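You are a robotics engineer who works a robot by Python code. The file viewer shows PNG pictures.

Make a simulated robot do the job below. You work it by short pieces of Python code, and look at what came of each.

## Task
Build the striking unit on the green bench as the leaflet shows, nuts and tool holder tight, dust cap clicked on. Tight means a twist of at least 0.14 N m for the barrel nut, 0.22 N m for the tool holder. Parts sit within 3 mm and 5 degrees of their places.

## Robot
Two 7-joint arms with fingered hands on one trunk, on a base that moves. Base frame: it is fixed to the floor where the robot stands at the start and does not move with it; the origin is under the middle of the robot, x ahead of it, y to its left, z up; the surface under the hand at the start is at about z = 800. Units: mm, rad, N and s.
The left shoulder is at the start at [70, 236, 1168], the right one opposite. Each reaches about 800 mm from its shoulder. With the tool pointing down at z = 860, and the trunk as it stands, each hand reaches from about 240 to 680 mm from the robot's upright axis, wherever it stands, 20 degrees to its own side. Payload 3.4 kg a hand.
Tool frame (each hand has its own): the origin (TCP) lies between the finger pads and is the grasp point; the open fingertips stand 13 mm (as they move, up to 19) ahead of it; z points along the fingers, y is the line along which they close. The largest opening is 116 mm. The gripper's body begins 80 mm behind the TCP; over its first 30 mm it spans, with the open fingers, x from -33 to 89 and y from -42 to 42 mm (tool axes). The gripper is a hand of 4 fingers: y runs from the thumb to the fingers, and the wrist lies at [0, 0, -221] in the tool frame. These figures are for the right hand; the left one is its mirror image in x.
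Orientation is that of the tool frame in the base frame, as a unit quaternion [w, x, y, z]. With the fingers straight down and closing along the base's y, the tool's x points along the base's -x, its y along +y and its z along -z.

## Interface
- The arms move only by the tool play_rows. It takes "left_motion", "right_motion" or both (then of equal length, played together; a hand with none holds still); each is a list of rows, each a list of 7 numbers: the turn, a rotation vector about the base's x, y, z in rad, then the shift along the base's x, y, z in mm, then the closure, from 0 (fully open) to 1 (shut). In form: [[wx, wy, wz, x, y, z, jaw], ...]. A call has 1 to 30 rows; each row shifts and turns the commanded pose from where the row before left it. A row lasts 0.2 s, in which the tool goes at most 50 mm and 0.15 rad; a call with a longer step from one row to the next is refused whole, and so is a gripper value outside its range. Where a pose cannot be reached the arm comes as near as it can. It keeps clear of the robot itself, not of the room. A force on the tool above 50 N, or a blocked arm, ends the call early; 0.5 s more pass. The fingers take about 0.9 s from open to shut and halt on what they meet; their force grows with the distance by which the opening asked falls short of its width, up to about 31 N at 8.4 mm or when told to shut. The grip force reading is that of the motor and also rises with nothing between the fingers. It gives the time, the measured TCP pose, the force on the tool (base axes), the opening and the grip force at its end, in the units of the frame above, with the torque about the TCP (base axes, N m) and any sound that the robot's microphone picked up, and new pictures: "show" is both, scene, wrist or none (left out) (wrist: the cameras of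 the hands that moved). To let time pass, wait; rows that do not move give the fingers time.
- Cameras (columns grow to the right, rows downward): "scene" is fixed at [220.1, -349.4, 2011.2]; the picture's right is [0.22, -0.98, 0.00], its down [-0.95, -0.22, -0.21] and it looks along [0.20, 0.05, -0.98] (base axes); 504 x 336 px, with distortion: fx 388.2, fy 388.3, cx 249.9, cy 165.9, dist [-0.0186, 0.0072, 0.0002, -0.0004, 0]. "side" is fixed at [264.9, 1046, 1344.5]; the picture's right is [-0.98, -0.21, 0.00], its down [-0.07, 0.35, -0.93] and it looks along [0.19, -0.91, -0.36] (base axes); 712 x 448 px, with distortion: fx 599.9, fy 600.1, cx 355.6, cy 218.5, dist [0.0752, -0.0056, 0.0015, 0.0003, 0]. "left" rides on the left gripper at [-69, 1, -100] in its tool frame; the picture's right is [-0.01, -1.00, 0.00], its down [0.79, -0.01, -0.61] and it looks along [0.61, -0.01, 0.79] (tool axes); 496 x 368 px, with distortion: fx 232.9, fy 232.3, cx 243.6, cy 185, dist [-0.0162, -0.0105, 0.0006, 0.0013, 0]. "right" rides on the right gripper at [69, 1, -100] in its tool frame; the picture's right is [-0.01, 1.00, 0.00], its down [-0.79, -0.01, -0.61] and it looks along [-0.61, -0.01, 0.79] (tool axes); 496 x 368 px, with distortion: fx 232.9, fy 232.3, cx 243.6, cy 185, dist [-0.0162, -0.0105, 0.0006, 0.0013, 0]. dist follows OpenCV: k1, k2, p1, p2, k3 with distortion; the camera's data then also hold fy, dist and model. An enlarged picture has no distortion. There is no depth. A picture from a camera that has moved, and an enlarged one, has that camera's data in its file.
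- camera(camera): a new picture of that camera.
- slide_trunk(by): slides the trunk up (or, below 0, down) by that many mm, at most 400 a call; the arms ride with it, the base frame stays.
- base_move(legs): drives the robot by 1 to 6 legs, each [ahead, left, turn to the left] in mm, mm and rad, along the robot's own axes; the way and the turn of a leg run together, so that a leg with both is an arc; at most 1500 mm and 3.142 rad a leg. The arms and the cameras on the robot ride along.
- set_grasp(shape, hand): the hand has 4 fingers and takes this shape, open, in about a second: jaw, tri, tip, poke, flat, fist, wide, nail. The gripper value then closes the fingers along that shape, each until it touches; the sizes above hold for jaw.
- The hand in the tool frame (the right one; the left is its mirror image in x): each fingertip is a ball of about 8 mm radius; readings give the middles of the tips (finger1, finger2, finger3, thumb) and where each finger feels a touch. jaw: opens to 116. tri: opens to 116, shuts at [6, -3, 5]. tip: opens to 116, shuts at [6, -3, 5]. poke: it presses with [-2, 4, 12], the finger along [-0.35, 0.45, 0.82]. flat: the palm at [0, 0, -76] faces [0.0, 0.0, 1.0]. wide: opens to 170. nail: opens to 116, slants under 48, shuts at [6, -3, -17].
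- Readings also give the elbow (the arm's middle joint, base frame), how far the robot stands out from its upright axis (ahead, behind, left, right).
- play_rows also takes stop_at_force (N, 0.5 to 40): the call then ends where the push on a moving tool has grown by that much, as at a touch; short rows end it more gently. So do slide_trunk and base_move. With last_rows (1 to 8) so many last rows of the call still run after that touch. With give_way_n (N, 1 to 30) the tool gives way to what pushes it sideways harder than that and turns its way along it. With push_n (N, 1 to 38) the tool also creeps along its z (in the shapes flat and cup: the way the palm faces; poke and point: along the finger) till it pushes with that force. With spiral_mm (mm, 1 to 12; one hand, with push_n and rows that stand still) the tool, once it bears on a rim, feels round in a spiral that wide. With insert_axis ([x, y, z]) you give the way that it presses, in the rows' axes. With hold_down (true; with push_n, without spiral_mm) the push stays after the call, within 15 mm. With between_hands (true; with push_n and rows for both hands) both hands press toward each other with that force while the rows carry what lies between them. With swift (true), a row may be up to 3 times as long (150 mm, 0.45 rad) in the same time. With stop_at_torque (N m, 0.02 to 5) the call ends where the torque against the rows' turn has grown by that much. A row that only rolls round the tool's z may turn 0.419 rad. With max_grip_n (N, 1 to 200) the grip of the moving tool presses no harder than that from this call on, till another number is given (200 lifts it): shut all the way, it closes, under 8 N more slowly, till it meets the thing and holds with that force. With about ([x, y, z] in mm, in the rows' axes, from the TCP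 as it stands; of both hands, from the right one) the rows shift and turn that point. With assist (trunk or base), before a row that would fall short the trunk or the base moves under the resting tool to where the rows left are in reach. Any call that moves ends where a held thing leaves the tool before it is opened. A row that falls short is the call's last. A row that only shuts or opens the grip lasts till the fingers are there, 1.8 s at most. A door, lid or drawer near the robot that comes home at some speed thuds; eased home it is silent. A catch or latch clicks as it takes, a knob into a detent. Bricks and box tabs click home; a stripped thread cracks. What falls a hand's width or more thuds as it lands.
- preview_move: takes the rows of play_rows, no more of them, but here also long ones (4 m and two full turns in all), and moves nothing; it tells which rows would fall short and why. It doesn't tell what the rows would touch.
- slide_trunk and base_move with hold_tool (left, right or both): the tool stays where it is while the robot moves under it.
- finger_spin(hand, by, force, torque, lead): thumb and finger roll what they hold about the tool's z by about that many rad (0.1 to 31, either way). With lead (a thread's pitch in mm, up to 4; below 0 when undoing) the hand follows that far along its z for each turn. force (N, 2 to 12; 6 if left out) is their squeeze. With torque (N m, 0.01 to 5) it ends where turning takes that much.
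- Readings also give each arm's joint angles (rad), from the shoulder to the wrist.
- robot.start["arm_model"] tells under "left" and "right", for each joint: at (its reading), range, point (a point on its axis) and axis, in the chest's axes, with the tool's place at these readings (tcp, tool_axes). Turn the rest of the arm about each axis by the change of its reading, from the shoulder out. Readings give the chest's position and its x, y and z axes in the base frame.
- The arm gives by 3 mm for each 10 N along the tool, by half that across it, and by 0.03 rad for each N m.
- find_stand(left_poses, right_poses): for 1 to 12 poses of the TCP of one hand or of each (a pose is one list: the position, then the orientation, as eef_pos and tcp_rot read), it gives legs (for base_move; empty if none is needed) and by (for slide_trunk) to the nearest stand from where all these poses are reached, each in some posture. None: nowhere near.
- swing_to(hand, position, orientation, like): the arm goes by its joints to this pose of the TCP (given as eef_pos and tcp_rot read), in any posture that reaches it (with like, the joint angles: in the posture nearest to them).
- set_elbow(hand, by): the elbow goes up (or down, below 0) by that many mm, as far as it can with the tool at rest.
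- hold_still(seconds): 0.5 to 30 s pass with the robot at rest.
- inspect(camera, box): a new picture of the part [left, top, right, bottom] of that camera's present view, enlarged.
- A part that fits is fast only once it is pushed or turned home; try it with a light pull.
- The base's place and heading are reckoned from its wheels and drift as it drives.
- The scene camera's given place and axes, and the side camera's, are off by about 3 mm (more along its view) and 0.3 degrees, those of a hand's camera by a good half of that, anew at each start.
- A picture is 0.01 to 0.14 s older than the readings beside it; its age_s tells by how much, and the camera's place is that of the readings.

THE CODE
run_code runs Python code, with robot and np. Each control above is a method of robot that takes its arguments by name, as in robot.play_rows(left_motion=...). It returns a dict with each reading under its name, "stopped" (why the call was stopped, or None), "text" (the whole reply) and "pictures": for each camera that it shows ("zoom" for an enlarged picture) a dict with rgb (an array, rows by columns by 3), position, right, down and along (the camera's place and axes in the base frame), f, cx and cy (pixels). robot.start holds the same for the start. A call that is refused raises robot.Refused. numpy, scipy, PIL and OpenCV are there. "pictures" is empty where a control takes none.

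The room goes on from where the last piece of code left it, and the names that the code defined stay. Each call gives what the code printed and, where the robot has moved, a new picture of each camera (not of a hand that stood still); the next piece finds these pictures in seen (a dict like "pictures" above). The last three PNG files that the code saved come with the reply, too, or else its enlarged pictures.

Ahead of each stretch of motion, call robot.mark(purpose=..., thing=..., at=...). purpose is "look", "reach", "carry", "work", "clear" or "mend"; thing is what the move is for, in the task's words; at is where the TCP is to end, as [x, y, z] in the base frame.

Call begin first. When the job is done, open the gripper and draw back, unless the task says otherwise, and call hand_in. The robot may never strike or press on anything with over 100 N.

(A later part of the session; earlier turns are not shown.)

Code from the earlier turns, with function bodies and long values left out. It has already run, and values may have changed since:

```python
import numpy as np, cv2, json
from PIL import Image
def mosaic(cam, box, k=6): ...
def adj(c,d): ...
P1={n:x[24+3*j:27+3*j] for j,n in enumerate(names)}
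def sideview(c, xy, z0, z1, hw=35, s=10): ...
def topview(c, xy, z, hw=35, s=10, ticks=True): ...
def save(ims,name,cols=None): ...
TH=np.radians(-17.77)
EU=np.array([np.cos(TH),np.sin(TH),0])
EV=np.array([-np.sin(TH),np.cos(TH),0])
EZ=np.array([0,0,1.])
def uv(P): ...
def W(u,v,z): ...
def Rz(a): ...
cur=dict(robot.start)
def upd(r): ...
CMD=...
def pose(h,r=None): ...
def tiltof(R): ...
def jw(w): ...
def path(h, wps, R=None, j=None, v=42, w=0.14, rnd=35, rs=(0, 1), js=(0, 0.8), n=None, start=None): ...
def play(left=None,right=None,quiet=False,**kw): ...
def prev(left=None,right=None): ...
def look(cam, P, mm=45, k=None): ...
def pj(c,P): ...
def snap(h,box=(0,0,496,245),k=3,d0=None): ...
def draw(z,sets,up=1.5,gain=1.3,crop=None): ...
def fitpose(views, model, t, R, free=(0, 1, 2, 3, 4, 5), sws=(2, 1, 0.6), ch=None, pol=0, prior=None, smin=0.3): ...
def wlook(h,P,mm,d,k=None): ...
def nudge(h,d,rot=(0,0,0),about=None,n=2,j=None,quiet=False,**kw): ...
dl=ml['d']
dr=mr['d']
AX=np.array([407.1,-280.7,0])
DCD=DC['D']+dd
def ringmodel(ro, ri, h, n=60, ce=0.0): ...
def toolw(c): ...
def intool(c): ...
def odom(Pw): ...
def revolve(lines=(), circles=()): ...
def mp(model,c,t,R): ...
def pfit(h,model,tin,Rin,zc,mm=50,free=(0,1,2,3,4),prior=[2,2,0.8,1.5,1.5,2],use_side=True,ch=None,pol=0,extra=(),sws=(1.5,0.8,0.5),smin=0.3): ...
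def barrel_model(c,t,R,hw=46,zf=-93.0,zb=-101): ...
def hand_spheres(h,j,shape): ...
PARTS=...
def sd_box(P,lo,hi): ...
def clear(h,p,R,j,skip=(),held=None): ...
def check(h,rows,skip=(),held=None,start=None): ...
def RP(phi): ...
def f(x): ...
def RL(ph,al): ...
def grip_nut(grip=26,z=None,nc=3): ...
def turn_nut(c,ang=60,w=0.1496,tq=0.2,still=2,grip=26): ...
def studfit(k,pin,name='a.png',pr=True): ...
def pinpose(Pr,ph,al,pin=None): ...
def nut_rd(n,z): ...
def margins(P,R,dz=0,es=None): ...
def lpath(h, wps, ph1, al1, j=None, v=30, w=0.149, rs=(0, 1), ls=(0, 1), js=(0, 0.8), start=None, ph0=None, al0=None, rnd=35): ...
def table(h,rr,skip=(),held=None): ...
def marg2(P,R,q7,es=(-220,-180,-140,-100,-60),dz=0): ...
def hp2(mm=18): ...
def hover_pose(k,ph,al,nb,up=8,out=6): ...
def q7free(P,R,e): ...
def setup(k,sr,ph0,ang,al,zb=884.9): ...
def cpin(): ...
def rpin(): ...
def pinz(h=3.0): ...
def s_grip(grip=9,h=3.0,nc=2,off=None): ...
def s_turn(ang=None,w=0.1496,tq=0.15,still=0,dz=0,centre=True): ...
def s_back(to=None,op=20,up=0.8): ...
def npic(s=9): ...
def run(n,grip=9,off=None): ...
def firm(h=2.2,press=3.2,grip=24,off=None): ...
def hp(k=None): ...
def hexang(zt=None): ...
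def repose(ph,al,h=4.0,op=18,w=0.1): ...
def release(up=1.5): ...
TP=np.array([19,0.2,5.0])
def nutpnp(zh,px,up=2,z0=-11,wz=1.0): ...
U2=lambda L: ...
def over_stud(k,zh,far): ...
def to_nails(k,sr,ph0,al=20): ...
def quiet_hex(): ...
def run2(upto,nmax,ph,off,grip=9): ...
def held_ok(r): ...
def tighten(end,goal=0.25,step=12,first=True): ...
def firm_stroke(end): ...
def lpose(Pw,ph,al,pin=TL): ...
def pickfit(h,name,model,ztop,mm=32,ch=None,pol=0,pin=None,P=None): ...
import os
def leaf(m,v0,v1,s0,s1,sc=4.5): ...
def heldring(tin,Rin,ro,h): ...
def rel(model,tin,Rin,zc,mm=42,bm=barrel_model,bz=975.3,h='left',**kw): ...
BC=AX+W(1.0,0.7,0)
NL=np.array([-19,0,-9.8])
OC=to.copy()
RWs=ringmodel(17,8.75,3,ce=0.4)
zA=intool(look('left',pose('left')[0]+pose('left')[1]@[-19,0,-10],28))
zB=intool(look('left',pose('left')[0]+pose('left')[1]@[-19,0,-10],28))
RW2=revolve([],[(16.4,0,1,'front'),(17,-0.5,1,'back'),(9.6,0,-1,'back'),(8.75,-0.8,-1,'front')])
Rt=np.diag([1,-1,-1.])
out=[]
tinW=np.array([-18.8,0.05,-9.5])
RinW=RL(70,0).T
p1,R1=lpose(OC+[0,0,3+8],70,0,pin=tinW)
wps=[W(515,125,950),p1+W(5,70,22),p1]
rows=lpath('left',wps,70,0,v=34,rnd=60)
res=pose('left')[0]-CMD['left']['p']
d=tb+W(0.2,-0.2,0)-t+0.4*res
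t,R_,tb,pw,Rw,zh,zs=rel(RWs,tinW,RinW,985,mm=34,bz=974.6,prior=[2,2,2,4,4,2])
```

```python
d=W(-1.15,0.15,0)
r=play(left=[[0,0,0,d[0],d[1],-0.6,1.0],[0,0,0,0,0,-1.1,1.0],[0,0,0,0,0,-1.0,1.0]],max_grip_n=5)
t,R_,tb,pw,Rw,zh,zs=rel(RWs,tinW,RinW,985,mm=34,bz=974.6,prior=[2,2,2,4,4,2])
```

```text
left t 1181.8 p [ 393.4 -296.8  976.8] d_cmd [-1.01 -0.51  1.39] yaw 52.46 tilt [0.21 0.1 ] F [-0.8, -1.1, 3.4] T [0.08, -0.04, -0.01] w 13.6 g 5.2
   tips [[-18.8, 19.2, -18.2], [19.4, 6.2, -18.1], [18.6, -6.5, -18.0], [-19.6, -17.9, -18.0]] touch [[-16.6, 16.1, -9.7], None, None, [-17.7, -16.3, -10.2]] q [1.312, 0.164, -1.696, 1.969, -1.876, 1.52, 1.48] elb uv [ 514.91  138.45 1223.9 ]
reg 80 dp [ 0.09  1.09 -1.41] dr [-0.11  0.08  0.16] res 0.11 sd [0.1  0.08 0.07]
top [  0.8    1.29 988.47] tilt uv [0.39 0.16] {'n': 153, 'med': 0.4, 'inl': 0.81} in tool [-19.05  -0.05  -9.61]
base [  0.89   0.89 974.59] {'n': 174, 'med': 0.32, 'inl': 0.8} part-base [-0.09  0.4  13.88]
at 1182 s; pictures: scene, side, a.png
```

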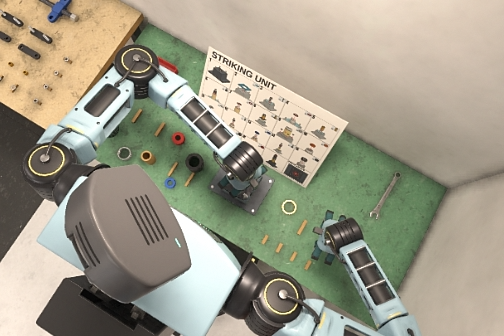

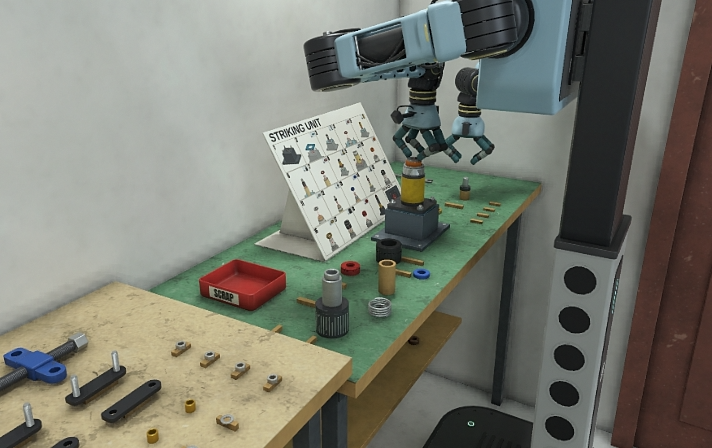

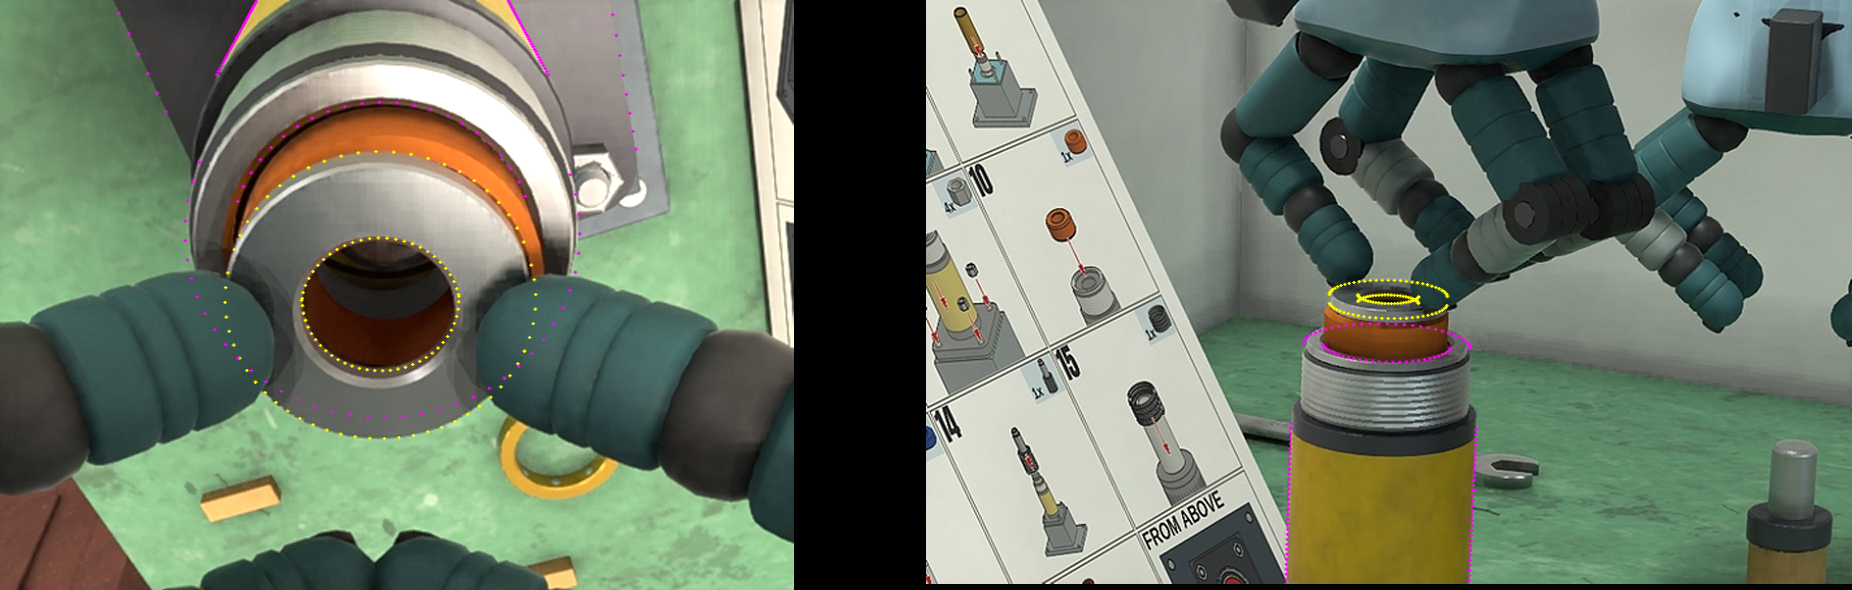

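```python
robot.mark(purpose='clear',thing='washer',at=[float(a) for a in pose('left')[0]+[0,0,16]])
r=play(left=[[0,0,0,0,0,0.6,jw(26)],[0,0,0,0,0,0.4,jw(32)],[0,0,0,0,0,1,jw(37)],[0,0,0,0,0,5,jw(38)],[0,0,0,0,0,9,jw(38)]],max_grip_n=5)
TOWER=[(27,954),(24.3,975.5),(18,988.6)]
m=snap('left',d0=dl);zh=wlook('left',BC+[0,0,982],34,m['d']);zs=wlook('side',BC+[0,0,982],30,DCD)
RW4=ringmodel(17,8.75,3.6,ce=0.4)
tw,Rw_,info=fitpose([zh,zs],RW4,BC+[0,0,988.4],np.eye(3),free=(0,1,2,3,4),sws=(1.5,0.8,0.5),prior=[2,2,2,3,3,3]);print(uv(tw-AX),tiltof(Rw_),info)
tb,Rb,info=fitpose([zh,zs],barrel_model,BC+[0,0,974.6],Rz(TH),free=(0,1,2),sws=(1.5,0.8,0.5));print('base',uv(tb-AX),info)
save([draw(zh,[mp(RW4,zh,tw,Rw_)],up=1.6),sideview(zs,BC[:2],960,998,hw=32,s=14)],'a.png')
# map of the left bench area
ms=mosaic('scene',[100,90,220,200],k=6)
def benchview(c,u0,v0,z,hw=110,s=4):
    a=np.arange(-hw*s,hw*s+1)/s;A,B=np.meshgrid(a,a)
    P=(u0-B)[...,None]*EU+(v0-A)[...,None]*EV+z*EZ
    q=pj(c,P.reshape(-1,3))[0].reshape(A.shape+(2,)).astype(np.float32);im=cv2.remap(c['rgb'],q[...,0],q[...,1],cv2.INTER_CUBIC)
    for k in range(int(np.ceil((v0-hw)/20))*20,int(v0+hw),20):
        x=int((v0-k+hw)*s);cv2.line(im,(x,0),(x,10),(255,255,0),1);cv2.putText(im,str(k),(x-12,24),0,0.4,(255,255,0),1)
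    for k in range(int(np.ceil((u0-hw)/20))*20,int(u0+hw),20):
        y=int((u0-k+hw)*s);cv2.line(im,(0,y),(10,y),(255,255,0),1);cv2.putText(im,str(k),(12,y+4),0,0.4,(255,255,0),1)
    return im
Image.fromarray(benchview(ms,440,150,806,hw=200,s=2.5)).save('b.png')
```

```text
left t 1184.3 p [ 394.2 -295.8  991.7] d_cmd [-0.21  0.49  0.29] yaw 52.46 tilt [0.1  0.05] F [0.3, 0.3, -0.2] T [-0.06, 0.0, 0.01] w 38.1 g 0.0
   tips [[-19.8, 26.6, -15.9], [18.6, 26.1, -17.5], [19.1, -26.4, -16.7], [-19.0, -26.4, -16.4]] touch None q [1.333, 0.166, -1.667, 1.99, -1.845, 1.546, 1.491] elb uv [ 515.84  139.8  1228.4 ]
reg 122 dp [ 1.48  1.05 -1.  ] dr [-0.09  0.03  0.21] res 0.08 sd [0.05 0.05 0.04]
[  0.5    1.06 988.33] [-0.18 -0.38] {'n': 176, 'med': 0.39, 'inl': 0.8}
base [  0.88   0.87 974.49] {'n': 206, 'med': 0.32, 'inl': 0.77}
at 1184 s; pictures: scene, left, side, a.png, b.png
```

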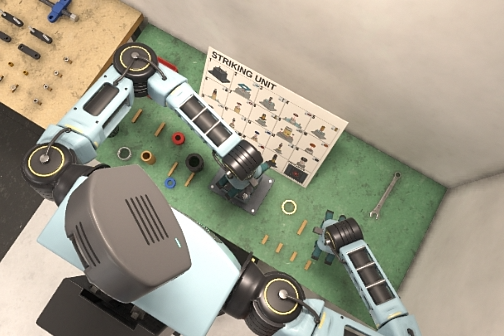

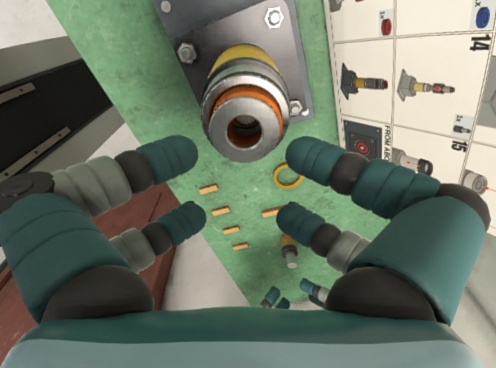

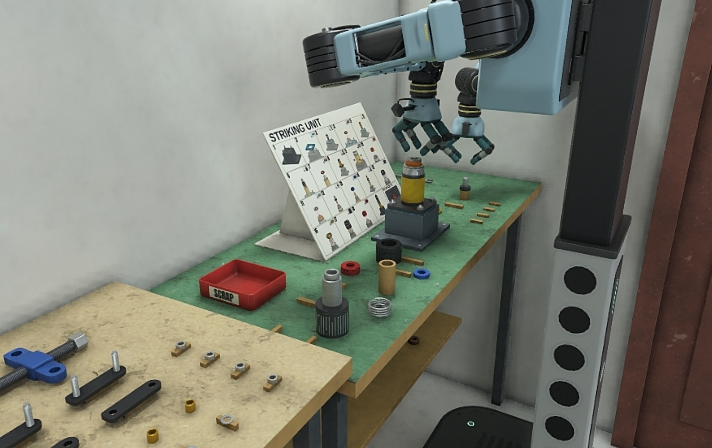

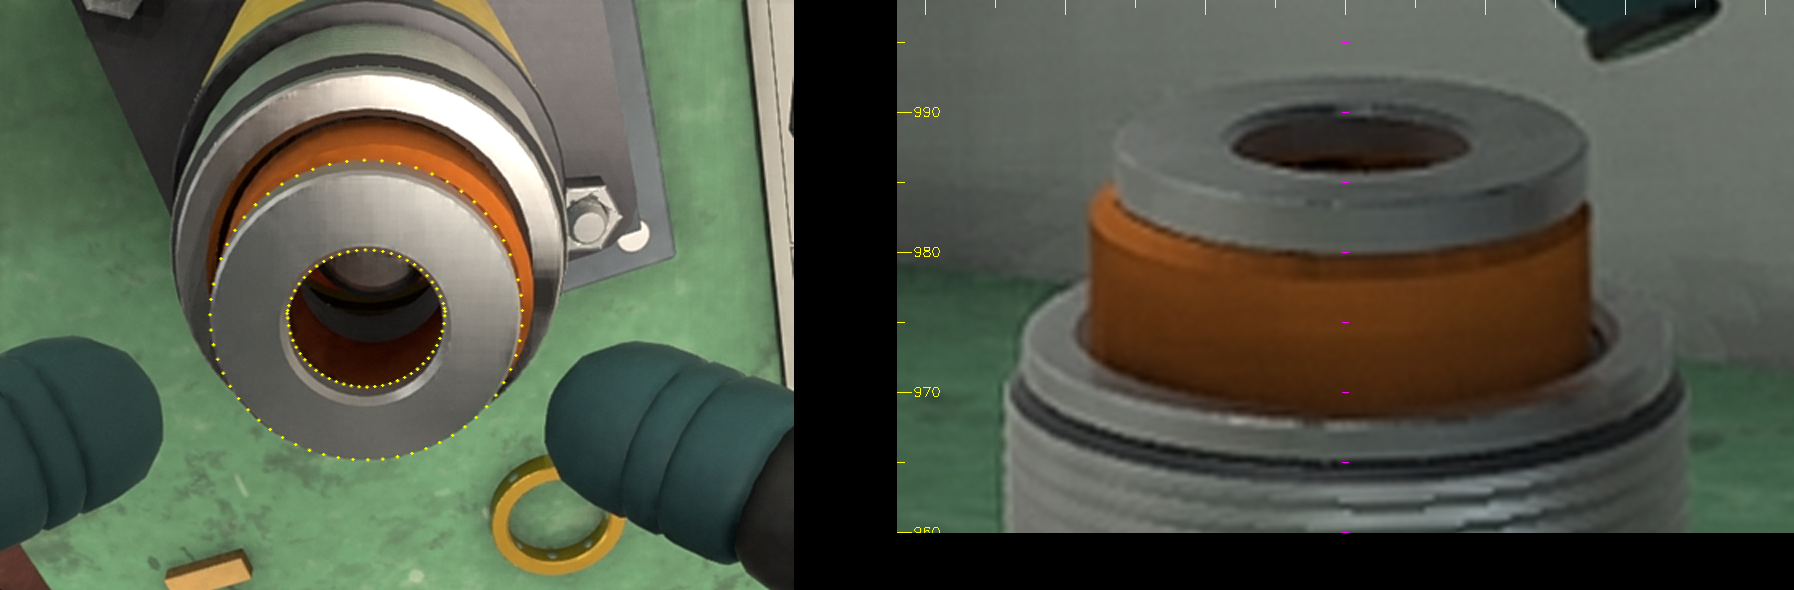

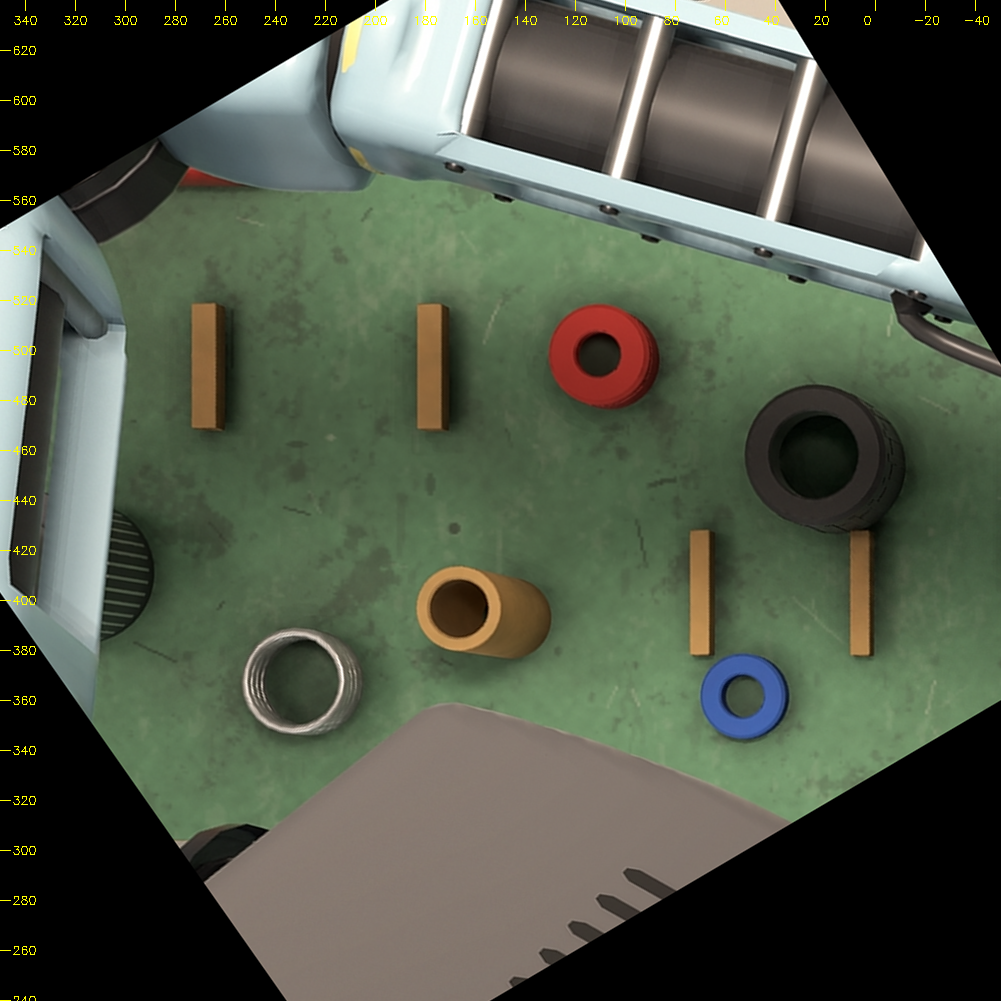

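```python
_clear0=globals().get('_clear0',clear)
STRIPS=[([378,64,802],[428,74,811]),([378,0,802],[428,10,811]),([468,170,802],[519,183,813]),([468,260,802],[519,273,813])]
def clear(h,p,R,j,skip=(),held=None):
    D=_clear0(h,p,R,j,skip,held)
    S=hand_spheres(h,j,cur[h+'_shape'])
    if held is not None: S=np.vstack([S,held])
    Pw=S[:,:3]@R.T+p+odom(p);P=np.stack([Pw@EU,Pw@EV,Pw[:,2]],1)
    if 'strips' not in skip: D['strips']=float(min((sd_box(P,a,b)-S[:,3]).min() for a,b in STRIPS))
    return D
WC=tw.copy()
for ph in(-30,-15,0,15,30,45,60,90):
    p,R=lpose(np.r_[P1['blue'][:2],802],ph,0,pin=NL)
    c=clear('left',p,R,jw(38),skip=('bench','blue'));print(ph,sorted([(round(v),k) for k,v in c.items()])[:3])
pB,RB=lpose(np.r_[P1['blue'][:2],802+22],0,0,pin=NL)
p0=CMD['left']['p']
wps=[p0+W(-8,70,6),pB+W(25,-25,85),pB]
rowsB=lpath('left',wps,0,0,j=jw(38),v=38,rs=(0.1,0.9),rnd=60)
check('left',rowsB);table('left',rowsB);prev(left=rowsB)
AN=revolve([(8,-21,-2),(15,-32,-25.5)],[(7,0,1,'all'),(15,-25,1,'back')])
t,off=pickfit('right','anvil',AN,864,pin=TP)
```

```text
-30 [(-6, 'strips'), (16, 'pstand'), (46, 'sleeve')]
-15 [(1, 'strips'), (15, 'pstand'), (46, 'sleeve')]
0 [(8, 'strips'), (21, 'pstand'), (48, 'sleeve')]
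15 [(1, 'strips'), (33, 'pstand'), (41, 'sleeve')]
30 [(2, 'strips'), (26, 'sleeve'), (47, 'pstand')]
45 [(6, 'strips'), (13, 'sleeve'), (38, 'pstand')]
60 [(-2, 'strips'), (4, 'sleeve'), (32, 'pstand')]
90 [(-5, 'sleeve'), (-5, 'strips'), (34, 'pstand')]
left 12 rows; nearest [('tower', (10.6, 3)), ('blue', (15.1, 12)), ('strips', (17.5, 12)), ('bench', (20.9, 12))] wrist dist 244 361
1 [ 465. -149.  993.] phi 70 wd 356 [(16, 'tower'), (111, 'studs'), (121, 'base')]
2 [ 459. -119.  992.] phi 67 wd 331 [(15, 'tower'), (112, 'studs'), (121, 'base')]
3 [450. -91. 986.] phi 59 wd 306 [(11, 'tower'), (107, 'studs'), (115, 'base')]
4 [437. -66. 974.] phi 51 wd 285 [(19, 'tower'), (93, 'studs'), (102, 'base')]
5 [422. -46. 957.] phi 43 wd 269 [(25, 'tower'), (81, 'studs'), (87, 'base')]
6 [407. -26. 940.] phi 35 wd 256 [(44, 'tower'), (78, 'base'), (79, 'studs')]
7 [392.  -7. 922.] phi 27 wd 246 [(66, 'tower'), (79, 'base'), (82, 'studs')]
8 [378.  11. 902.] phi 19 wd 244 [(75, 'sleeve'), (77, 'base'), (80, 'studs')]
9 [366.  25. 878.] phi 11 wd 250 [(59, 'sleeve'), (66, 'pstand'), (73, 'base')]
10 [356.  36. 852.] phi 3 wd 263 [(40, 'pstand'), (51, 'sleeve'), (52, 'strips')]
11 [348.  45. 824.] phi 360 wd 282 [(23, 'pstand'), (26, 'blue'), (26, 'strips')]
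12 [344.  48. 812.] phi 360 wd 290 [(15, 'blue'), (17, 'strips'), (21, 'bench')]
preview: ['every row is in reach']
reg 151 dp [4.03 1.58 1.47] dr [0.02 0.1  0.23] res 0.12 sd [0.03 0.03 0.01]
part uv [ 453.92 -453.4   864.  ] {'n': 101, 'med': 1.13, 'inl': 0.47} pw-read [2.96 3.32 2.27]
part-pin uv [ -0.83  -1.02 -36.72]
at 1184 s; pictures: scene, side, a.png
```

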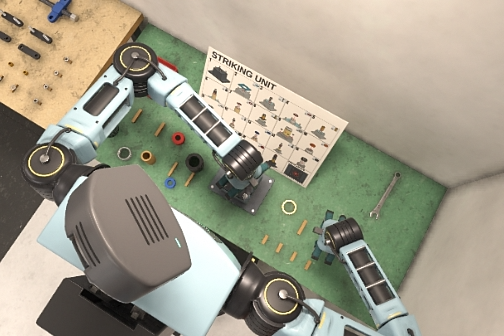

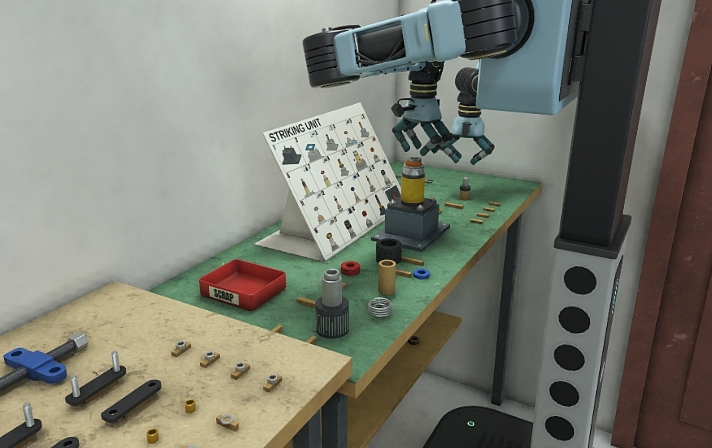

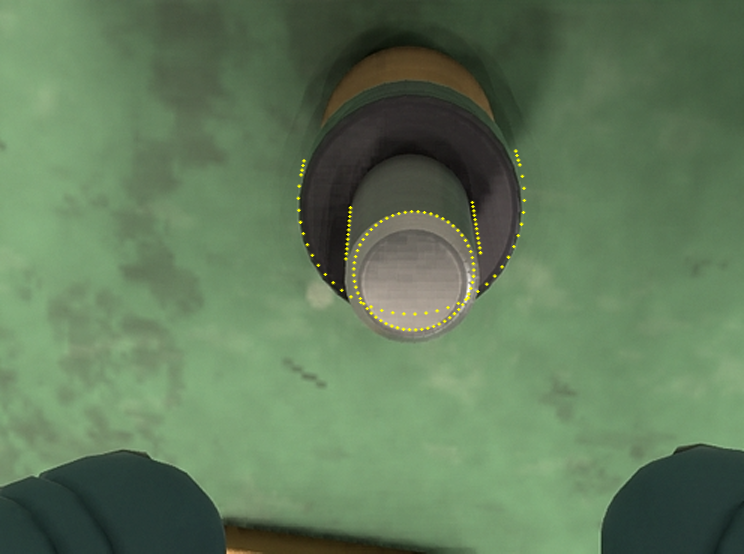

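```python
m=snap('right',d0=dr);PA=np.r_[P1['anvil'][:2],845]
zh=wlook('right',PA,28,m['d']);zs=wlook('side',PA,35,DCD)
save([sideview(zs,PA[:2],800,875,hw=25,s=11),topview(zh,PA[:2],865,hw=20,s=12),topview(zh,PA[:2],840,hw=20,s=12)],'a.png')
```

```text
reg 145 dp [4.06 1.6  1.49] dr [0.01 0.11 0.23] res 0.12 sd [0.03 0.03 0.01]
at 1184 s; pictures: a.png
```

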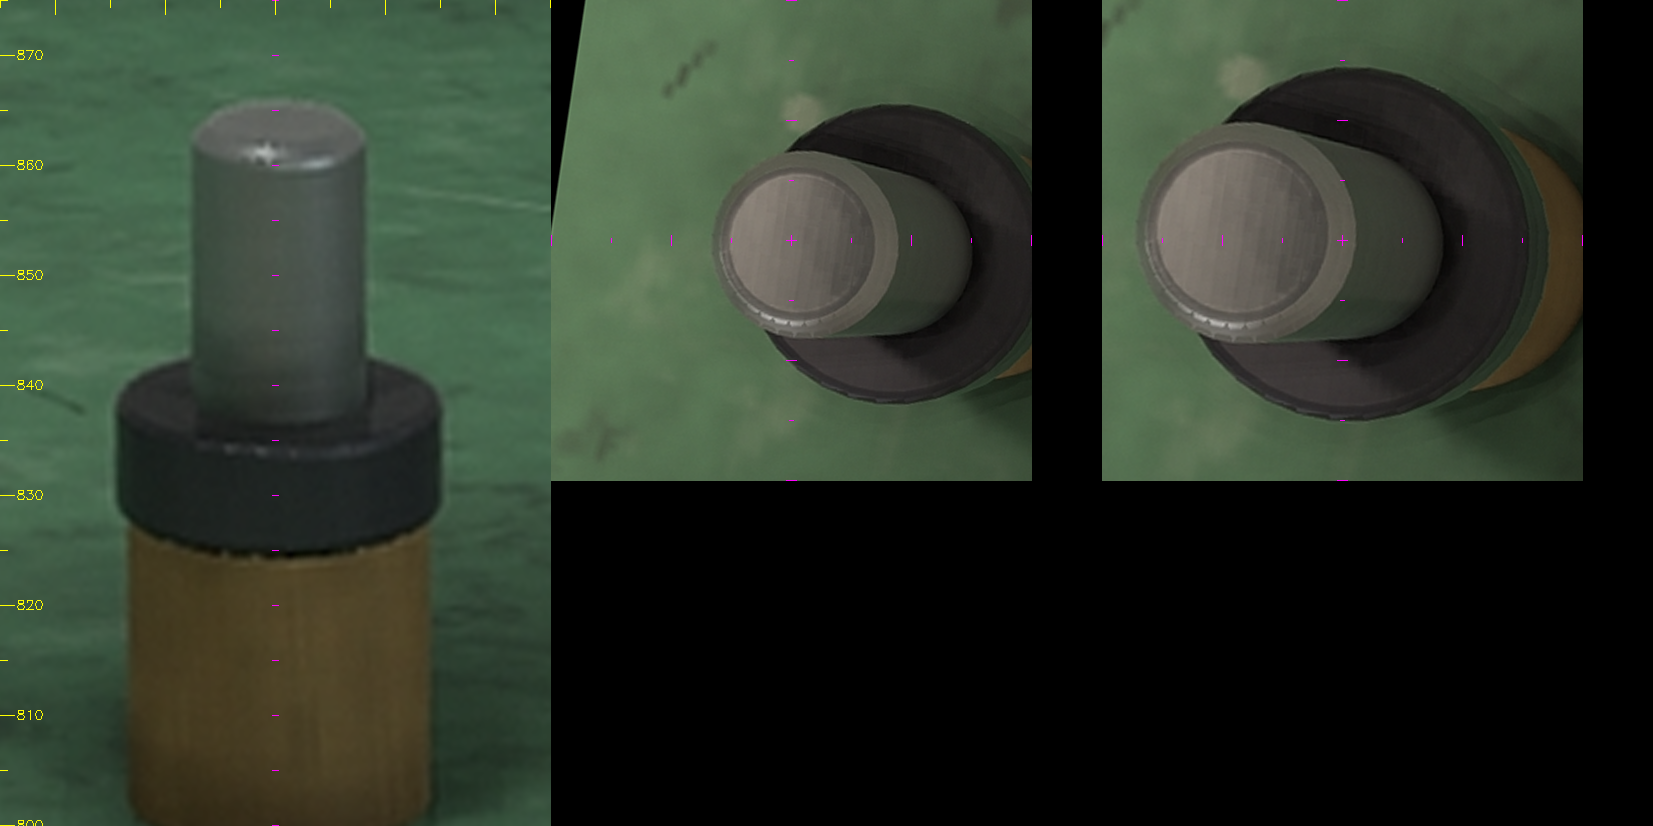

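```python
AN=revolve([(8,-23,-3),(15,-34,-26.5)],[(6,0,1,'front'),(8,-2,1,'back'),(15,-25.7,1,'back')])
ta,_,info=fitpose([zh,zs],AN,[294.2,-568.95,863.5],np.eye(3),free=(0,1,2),sws=(1.2,0.6,0.4));print(ta,info)
pw,Rw=toolw(adj(m,m['d']));off=ta-(pw+Rw@TP);print(uv(off),'res',pose('right')[0]-CMD['right']['p'])
robot.mark(purpose='reach',thing='anvil',at=[float(a) for a in pose('right')[0]+off+[0,0,-9]])
r=upd(robot.set_grasp(shape='tip',hand='right'));CMD['right']['j']=0.0
res=pose('right')[0]-CMD['right']['p']
d=off+0.5*res;d[2]=off[2]-7
rowsA=path('right',[CMD['right']['p']+d],j=jw(28),js=(0,0.7),n=7)
wps=[p0+W(-4,75,8),pB+W(42,-12,85),pB]
rowsB=lpath('left',wps,0,0,j=jw(38),v=38,rs=(0.1,0.9),rnd=60)
a=check('left',rowsB);b=check('right',rowsA)
if a[0]>5 and a[1]>245 and prev(left=rowsB):
    r=play(left=rowsB,right=rowsA,max_grip_n=5)
    t,off=pickfit('right','anvil',AN,ta[2],pin=TP,P=ta);print('in tool',pose('right')[1].T@off);os.replace('a.png','b.png')
    RB_=ringmodel(17,8.5,8,ce=1.0)
    tB,offB=pickfit('left','blue',RB_,810,pin=NL)
```

```text
[ 294.19 -569.24  863.7 ] {'n': 161, 'med': 0.43, 'inl': 0.78}
[ -0.89   0.08 -37.04] res [-0.2  -1.65  0.76]
left 12 rows; nearest [('tower', (13.2, 3)), ('blue', (15.1, 12)), ('strips', (17.5, 12)), ('pstand', (19.9, 11))] wrist dist 247 362
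right 7 rows; nearest [('anvil', (-2.1, 7)), ('astand', (18.7, 7)), ('bench', (45.7, 7)), ('cage', (85.1, 7))] wrist dist 278 306
preview: ['every row is in reach']
left t 1188.2 p [344.6 -56.9 813.1] d_cmd [2.26 2.19 1.34] yaw -17.72 tilt [-0.36 -0.06] F [-0.6, 0.1, 0.8] T [0.01, -0.01, 0.01] w 38.1 g 0.0
   tips [[-19.8, 26.6, -15.9], [18.6, 26.1, -17.5], [19.1, -26.4, -16.7], [-19.0, -26.4, -16.4]] touch None q [0.99, 0.848, -2.244, 2.283, -2.693, 1.155, 0.272] elb uv [ 404.    312.83 1182.  ]
right t 1188.2 p [ 294.6 -554.3  859. ] d_cmd [ 0.52 -1.43  0.4 ] yaw 81.81 tilt [ 0.16 -0.01] F [0.2, -0.8, 1.0] T [0.0, 0.0, -0.03] w 27.5 g 0.1
   tips [[19.3, 22.4, 5.0], [-19.6, 21.7, 5.1], [-19.2, -22.4, 5.2], [19.6, -22.4, 5.1]] touch None q [1.002, 1.48, -1.859, 2.218, -2.222, 0.958, 0.794] elb uv [ 290.83 -620.76 1269.9 ]
reg 74 dp [4.76 1.71 2.16] dr [-0.03  0.08  0.04] res 0.13 sd [0.03 0.04 0.02]
part uv [ 453.79 -451.66  863.7 ] {'n': 99, 'med': 0.26, 'inl': 0.71} pw-read [2.49 2.88 2.71]
part-pin uv [-0.53  1.54  6.92]
in tool [-1.61  0.25 -6.92]
reg 31 dp [-1.1   2.37  0.56] dr [0.04 0.08 0.3 ] res 0.24 sd [0.12 0.08 0.05]
part uv [362.03  51.19 810.  ] {'n': 118, 'med': 0.51, 'inl': 0.66} pw-read [-0.11  0.8   3.21]
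part-pin uv [ -2.18  -0.68 -16.06]
at 1188 s; pictures: scene, right, left, side, b.png, a.png
```

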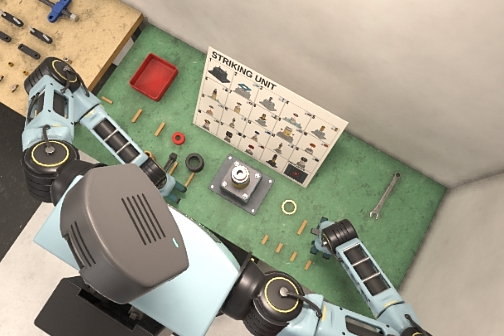

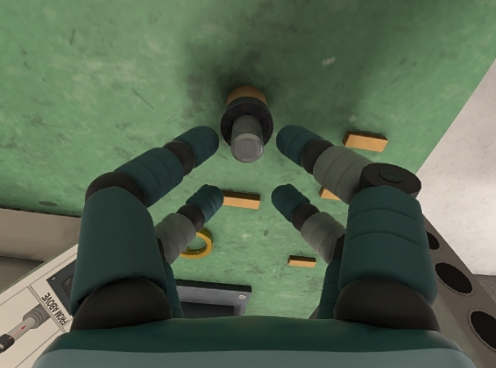

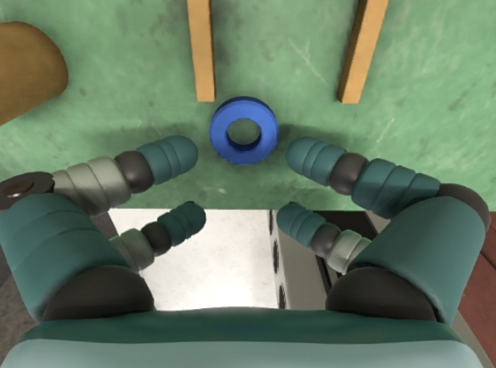

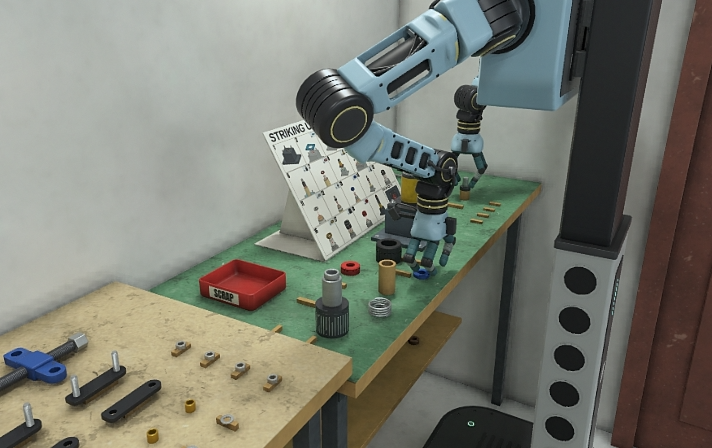

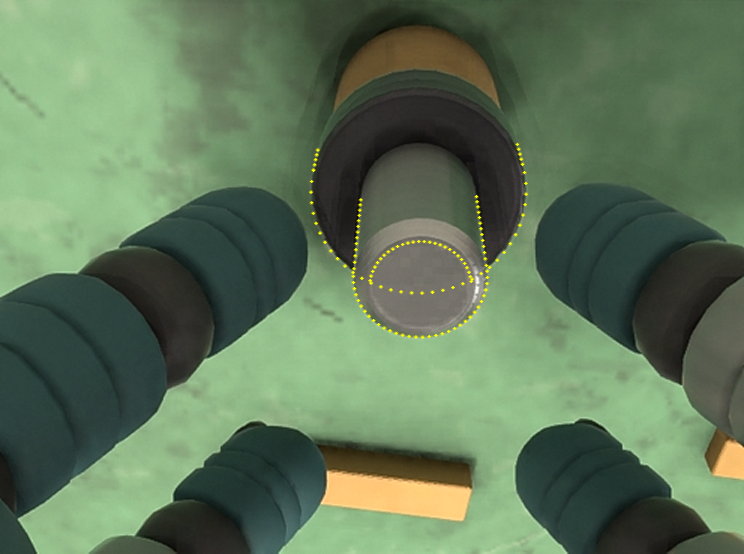

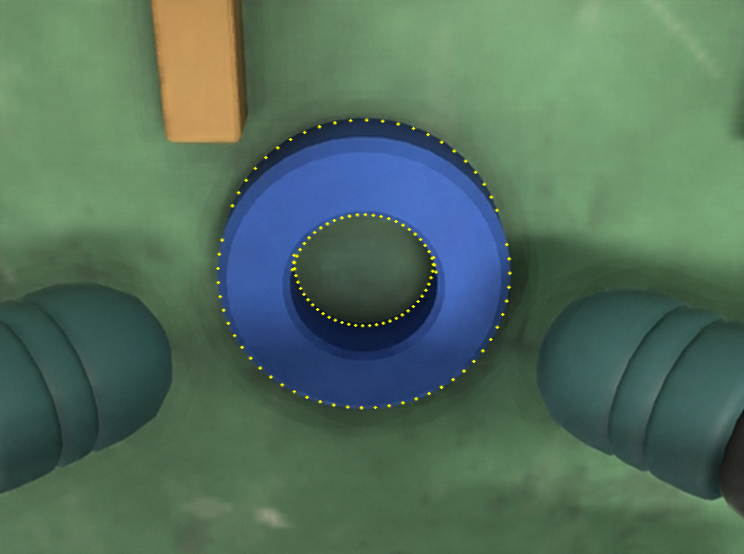

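```python
res=pose('right')[0]-CMD['right']['p'];d=off+0.2*res;d[2]=-2
r=play(right=[[0,0,0,d[0]/2,d[1]/2,-1,jw(25)],[0,0,0,d[0]/2,d[1]/2,-1,jw(21)]],max_grip_n=12,quiet=True)
t,off=pickfit('right','anvil',AN,ta[2],pin=TP,P=ta);ot=pose('right')[1].T@off;print('in tool',ot)
if abs(ot[0])<0.9:
    r=play(right=[[0,0,0,0,0,0,1.0]],max_grip_n=12)
    t,off=pickfit('right','anvil',AN,ta[2],pin=TP,P=ta);ot=pose('right')[1].T@off;print('in tool',ot)
```

```text
reg 71 dp [4.6  0.85 1.2 ] dr [-0.12  0.13  0.12] res 0.13 sd [0.03 0.04 0.02]
part uv [ 453.8  -451.65  863.7 ] {'n': 93, 'med': 0.24, 'inl': 0.75} pw-read [1.9  4.54 2.86]
part-pin uv [ 0.66 -0.23  8.88]
in tool [ 0.34 -0.63 -8.88]
left_mean force: [-0.07, 0.14, 0.16]
right_mean force: [-0.04, -0.04, -0.03]
right t 1190.4 p [ 294.8 -553.9  856.7] d_cmd [ 0.65 -2.37  0.1 ] yaw 81.81 tilt [ 0.16 -0.01] F [-0.2, 1.1, -0.7] T [0.02, 0.01, 0.0] w 10.0 g 12.2
   tips [[18.5, 12.8, 4.8], [-19.3, 5.9, 5.4], [-19.1, -6.0, 4.8], [19.3, -14.9, 4.1]] touch [[18.7, 7.4, 4.0], None, None, [19.0, -8.9, 3.6]] q [0.995, 1.473, -1.862, 2.217, -2.232, 0.956, 0.806] elb uv [ 294.02 -620.89 1268.2 ]
reg 73 dp [4.73 0.85 1.31] dr [-0.12  0.14  0.12] res 0.11 sd [0.03 0.04 0.02]
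part uv [ 454.24 -451.5   863.7 ] {'n': 86, 'med': 0.27, 'inl': 0.76} pw-read [1.95 4.54 2.88]
part-pin uv [ 0.88 -0.16  9.06]
in tool [ 0.3  -0.86 -9.06]
at 1190 s; pictures: scene, right, side, a.png
```

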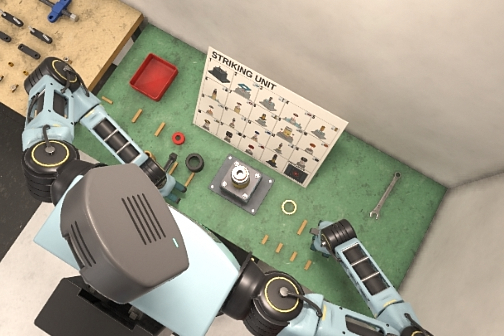

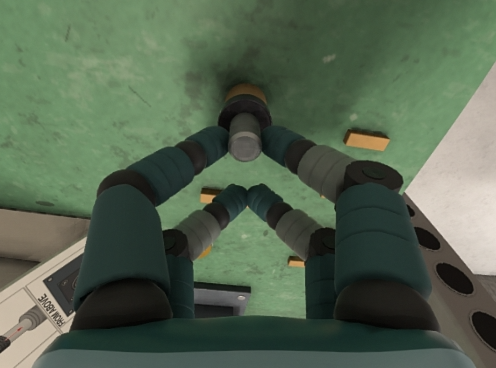

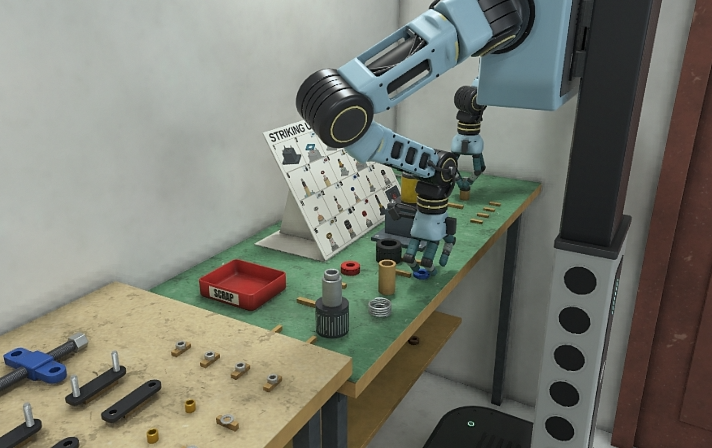

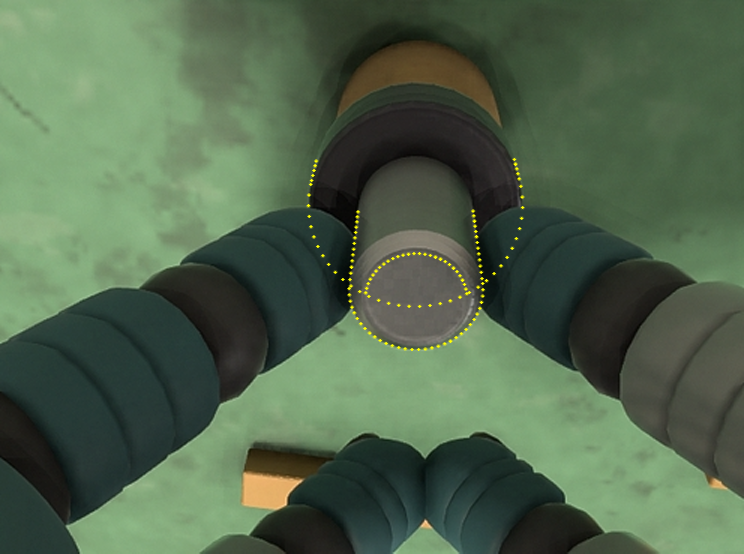

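```python
PARTS.pop('anvil',None)
tinA=np.array([19.3,-0.6,-4.1]);RinA=RP(100).T
robot.mark(purpose='carry',thing='anvil',at=[float(a) for a in lpose(WC+[0,0,35],100,0,pin=tinA)[0]])
r=play(right=[[0,0,0,0,0,z,1.0] for z in(2,4,7,9,9,7)],max_grip_n=12)
AN2=revolve([(8,-22,-3),(15,-34,-26.5),(8,-57,-42)],[(6,0,1,'front'),(8,-2,1,'back'),(15,-25.7,1,'back'),(15,-34.5,1,'front')])
t,R_,zh,zs,pw,Rw=pfit('right',AN2,tinA,RinA,pose('right')[0][2]-20,mm=42)
save([draw(zh,[mp(AN2,zh,t,R_)],up=1.3),sideview(zs,t[:2],815,910,hw=30,s=9)],'a.png');print(t)
```

```text
right t 1192.1 p [ 293.  -552.5  896.6] d_cmd [-1.15 -0.97  2.  ] yaw 81.81 tilt [ 0.16 -0.01] F [-0.2, -0.7, -1.2] T [0.01, 0.0, -0.01] w 9.7 g 11.2
   tips [[18.7, 12.4, 4.6], [-18.8, 4.9, 3.7], [-19.2, -5.0, 3.7], [19.3, -14.2, 3.6]] touch [[17.9, 6.5, 4.1], None, None, [18.6, -8.6, 4.0]] q [1.037, 1.569, -1.803, 2.327, -2.161, 1.04, 0.759] elb uv [ 273.23 -624.82 1284.6 ]
reg 110 dp [4.2  1.87 0.86] dr [0.03 0.06 0.12] res 0.11 sd [0.03 0.03 0.01]
top [ -19.69 -307.93  902.13] tilt uv [ 0.1  -0.42] {'n': 194, 'med': 0.32, 'inl': 0.84} in tool [19.47 -0.71 -4.34]
[ 294.37 -567.93  902.13]
at 1192 s; pictures: scene, right, side, a.png
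```

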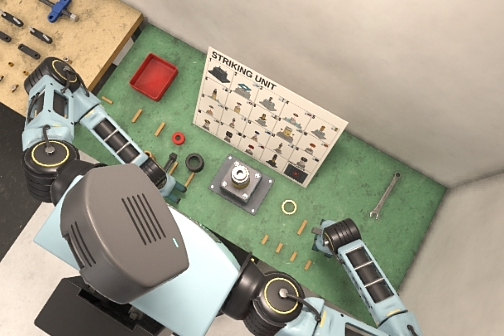

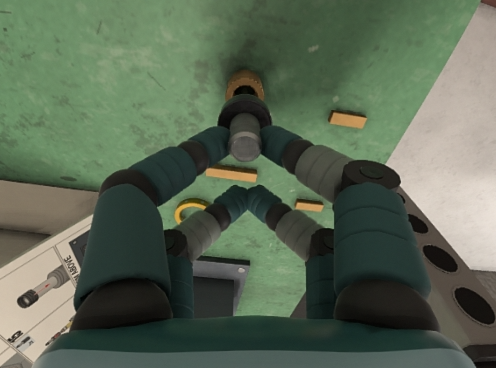

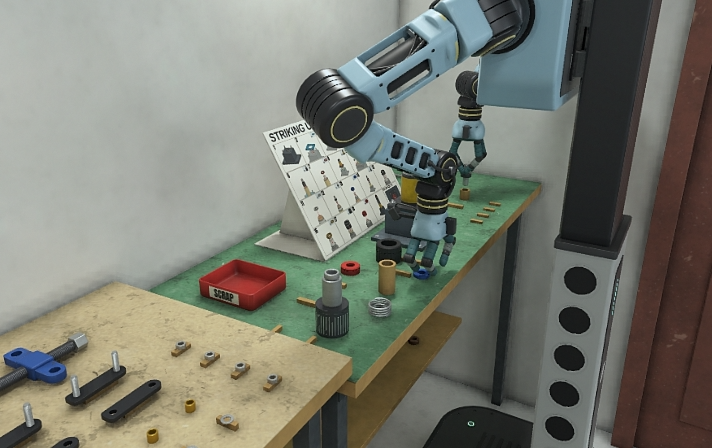

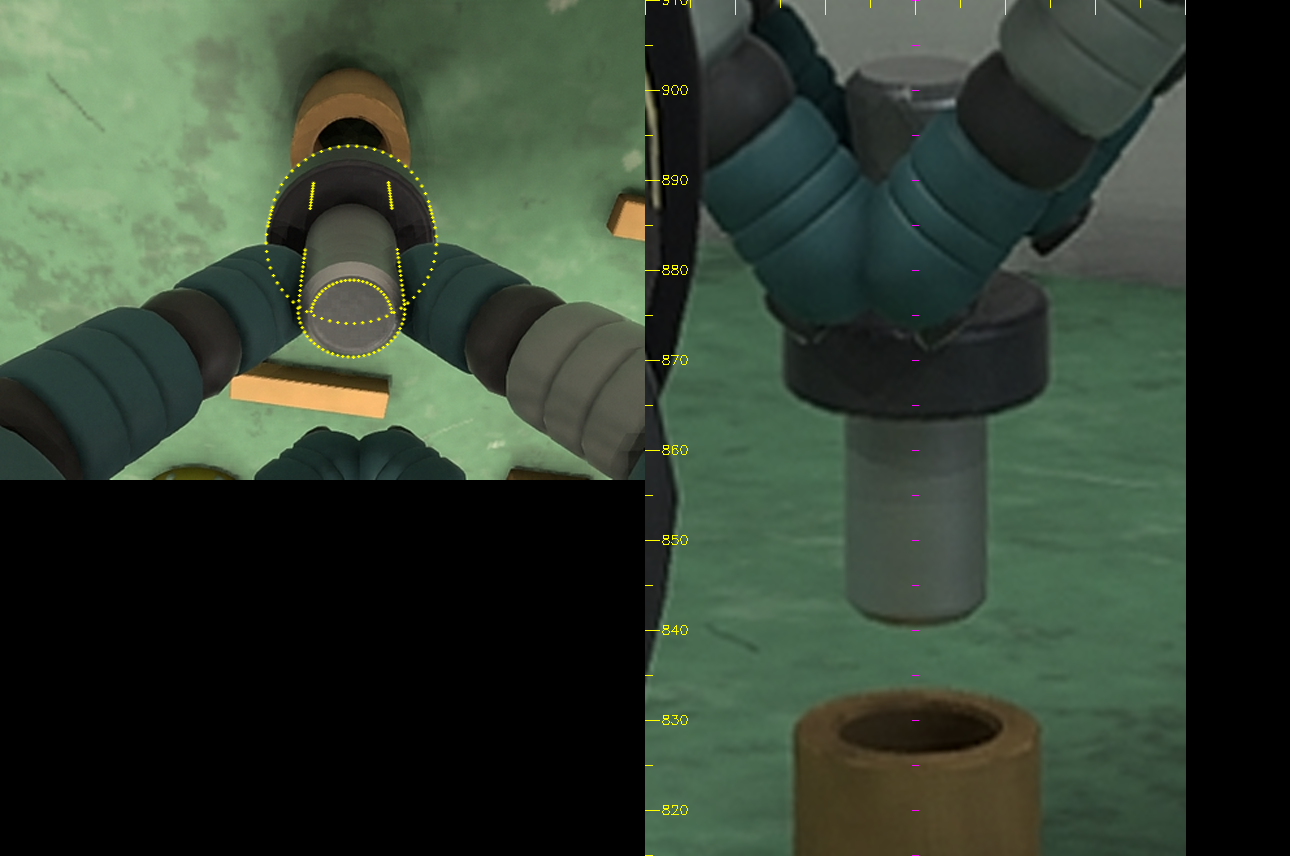

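```python
tinA=Rw.T@(t-pw);RinA=Rw.T@R_
HA=np.array([np.r_[tinA+RinA@[0,0,-z],r_,0] for z,r_ in((30,15),(45,8),(52,8))])
p1,R1=lpose(WC+[0,0,60+9],100,0,pin=tinA);p0r=CMD['right']['p']
wps=[p0r+W(25,60,95),p1+W(0,-75,14),p1]
rows=lpath('right',wps,100,0,v=34,rnd=60)
a=check('right',rows,held=HA);table('right',rows,held=HA)
if a[0]>5 and a[1]>243 and prev(right=rows):
    r=play(right=rows,max_grip_n=12)
    m=snap('right',d0=dr);pw,Rw=toolw(adj(m,m['d']));zh=wlook('right',BC+[0,0,1010],40,m['d']);zs=wlook('side',BC+[0,0,1010],50,DCD)
    t,R_,info=fitpose([zh],AN,pw+Rw@tinA,Rw@RinA,free=(0,1,2,3,4),sws=(1.2,0.6,0.4),prior=[1,1,0.3,0.7,0.7,1]);print(uv(t-AX),tiltof(R_),info,'in tool',Rw.T@(t-pw),'bottom',uv(t+R_@[0,0,-60]-AX))
    tw,Rw_,info=fitpose([zh],RW4,WC,np.eye(3),free=(0,1),sws=(1.5,0.8,0.5));print('washer',uv(tw-AX),info)
    save([draw(zh,[mp(AN2,zh,t,R_),mp(RW4,zh,tw,Rw_)],up=1.6),draw(zs,[mp(AN2,zs,t,R_),mp(RW4,zs,tw,Rw_)],up=1.3)],'a.png')
```

```text
right 13 rows; nearest [('tower', (8.7, 13)), ('astand', (16.9, 1)), ('bench', (44.9, 1)), ('cage', (111.2, 1))] wrist dist 235 315
1 [ 451. -428.  906.] phi 100 wd 280 [(23, 'astand'), (51, 'bench'), (113, 'cage')]
2 [ 458. -412.  932.] phi 100 wd 265 [(50, 'astand'), (77, 'bench'), (116, 'cage')]
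3 [ 465. -395.  957.] phi 100 wd 253 [(79, 'astand'), (102, 'bench'), (121, 'cage')]
4 [ 469. -373.  980.] phi 100 wd 244 [(109, 'astand'), (125, 'bench'), (129, 'cage')]
5 [ 472. -348.  999.] phi 100 wd 238 [(138, 'astand'), (138, 'cage'), (143, 'bench')]
6 [ 472. -320. 1013.] phi 100 wd 235 [(126, 'tower'), (149, 'cage'), (151, 'leaflet')]
7 [ 471. -291. 1026.] phi 100 wd 237 [(103, 'tower'), (142, 'base'), (148, 'studs')]
8 [ 471. -262. 1038.] phi 100 wd 242 [(83, 'tower'), (131, 'base'), (134, 'studs')]
9 [ 470. -233. 1049.] phi 100 wd 252 [(67, 'tower'), (125, 'base'), (126, 'studs')]
10 [ 470. -202. 1056.] phi 100 wd 267 [(53, 'tower'), (119, 'studs'), (122, 'base')]
11 [ 469. -171. 1057.] phi 100 wd 285 [(26, 'tower'), (115, 'studs'), (121, 'base')]
12 [ 469. -140. 1053.] phi 100 wd 306 [(11, 'tower'), (113, 'studs'), (117, 'base')]
13 [ 469. -126. 1051.] phi 100 wd 315 [(9, 'tower'), (113, 'studs'), (115, 'base')]
at 1192 s; pictures: none, as the robot has not moved
```

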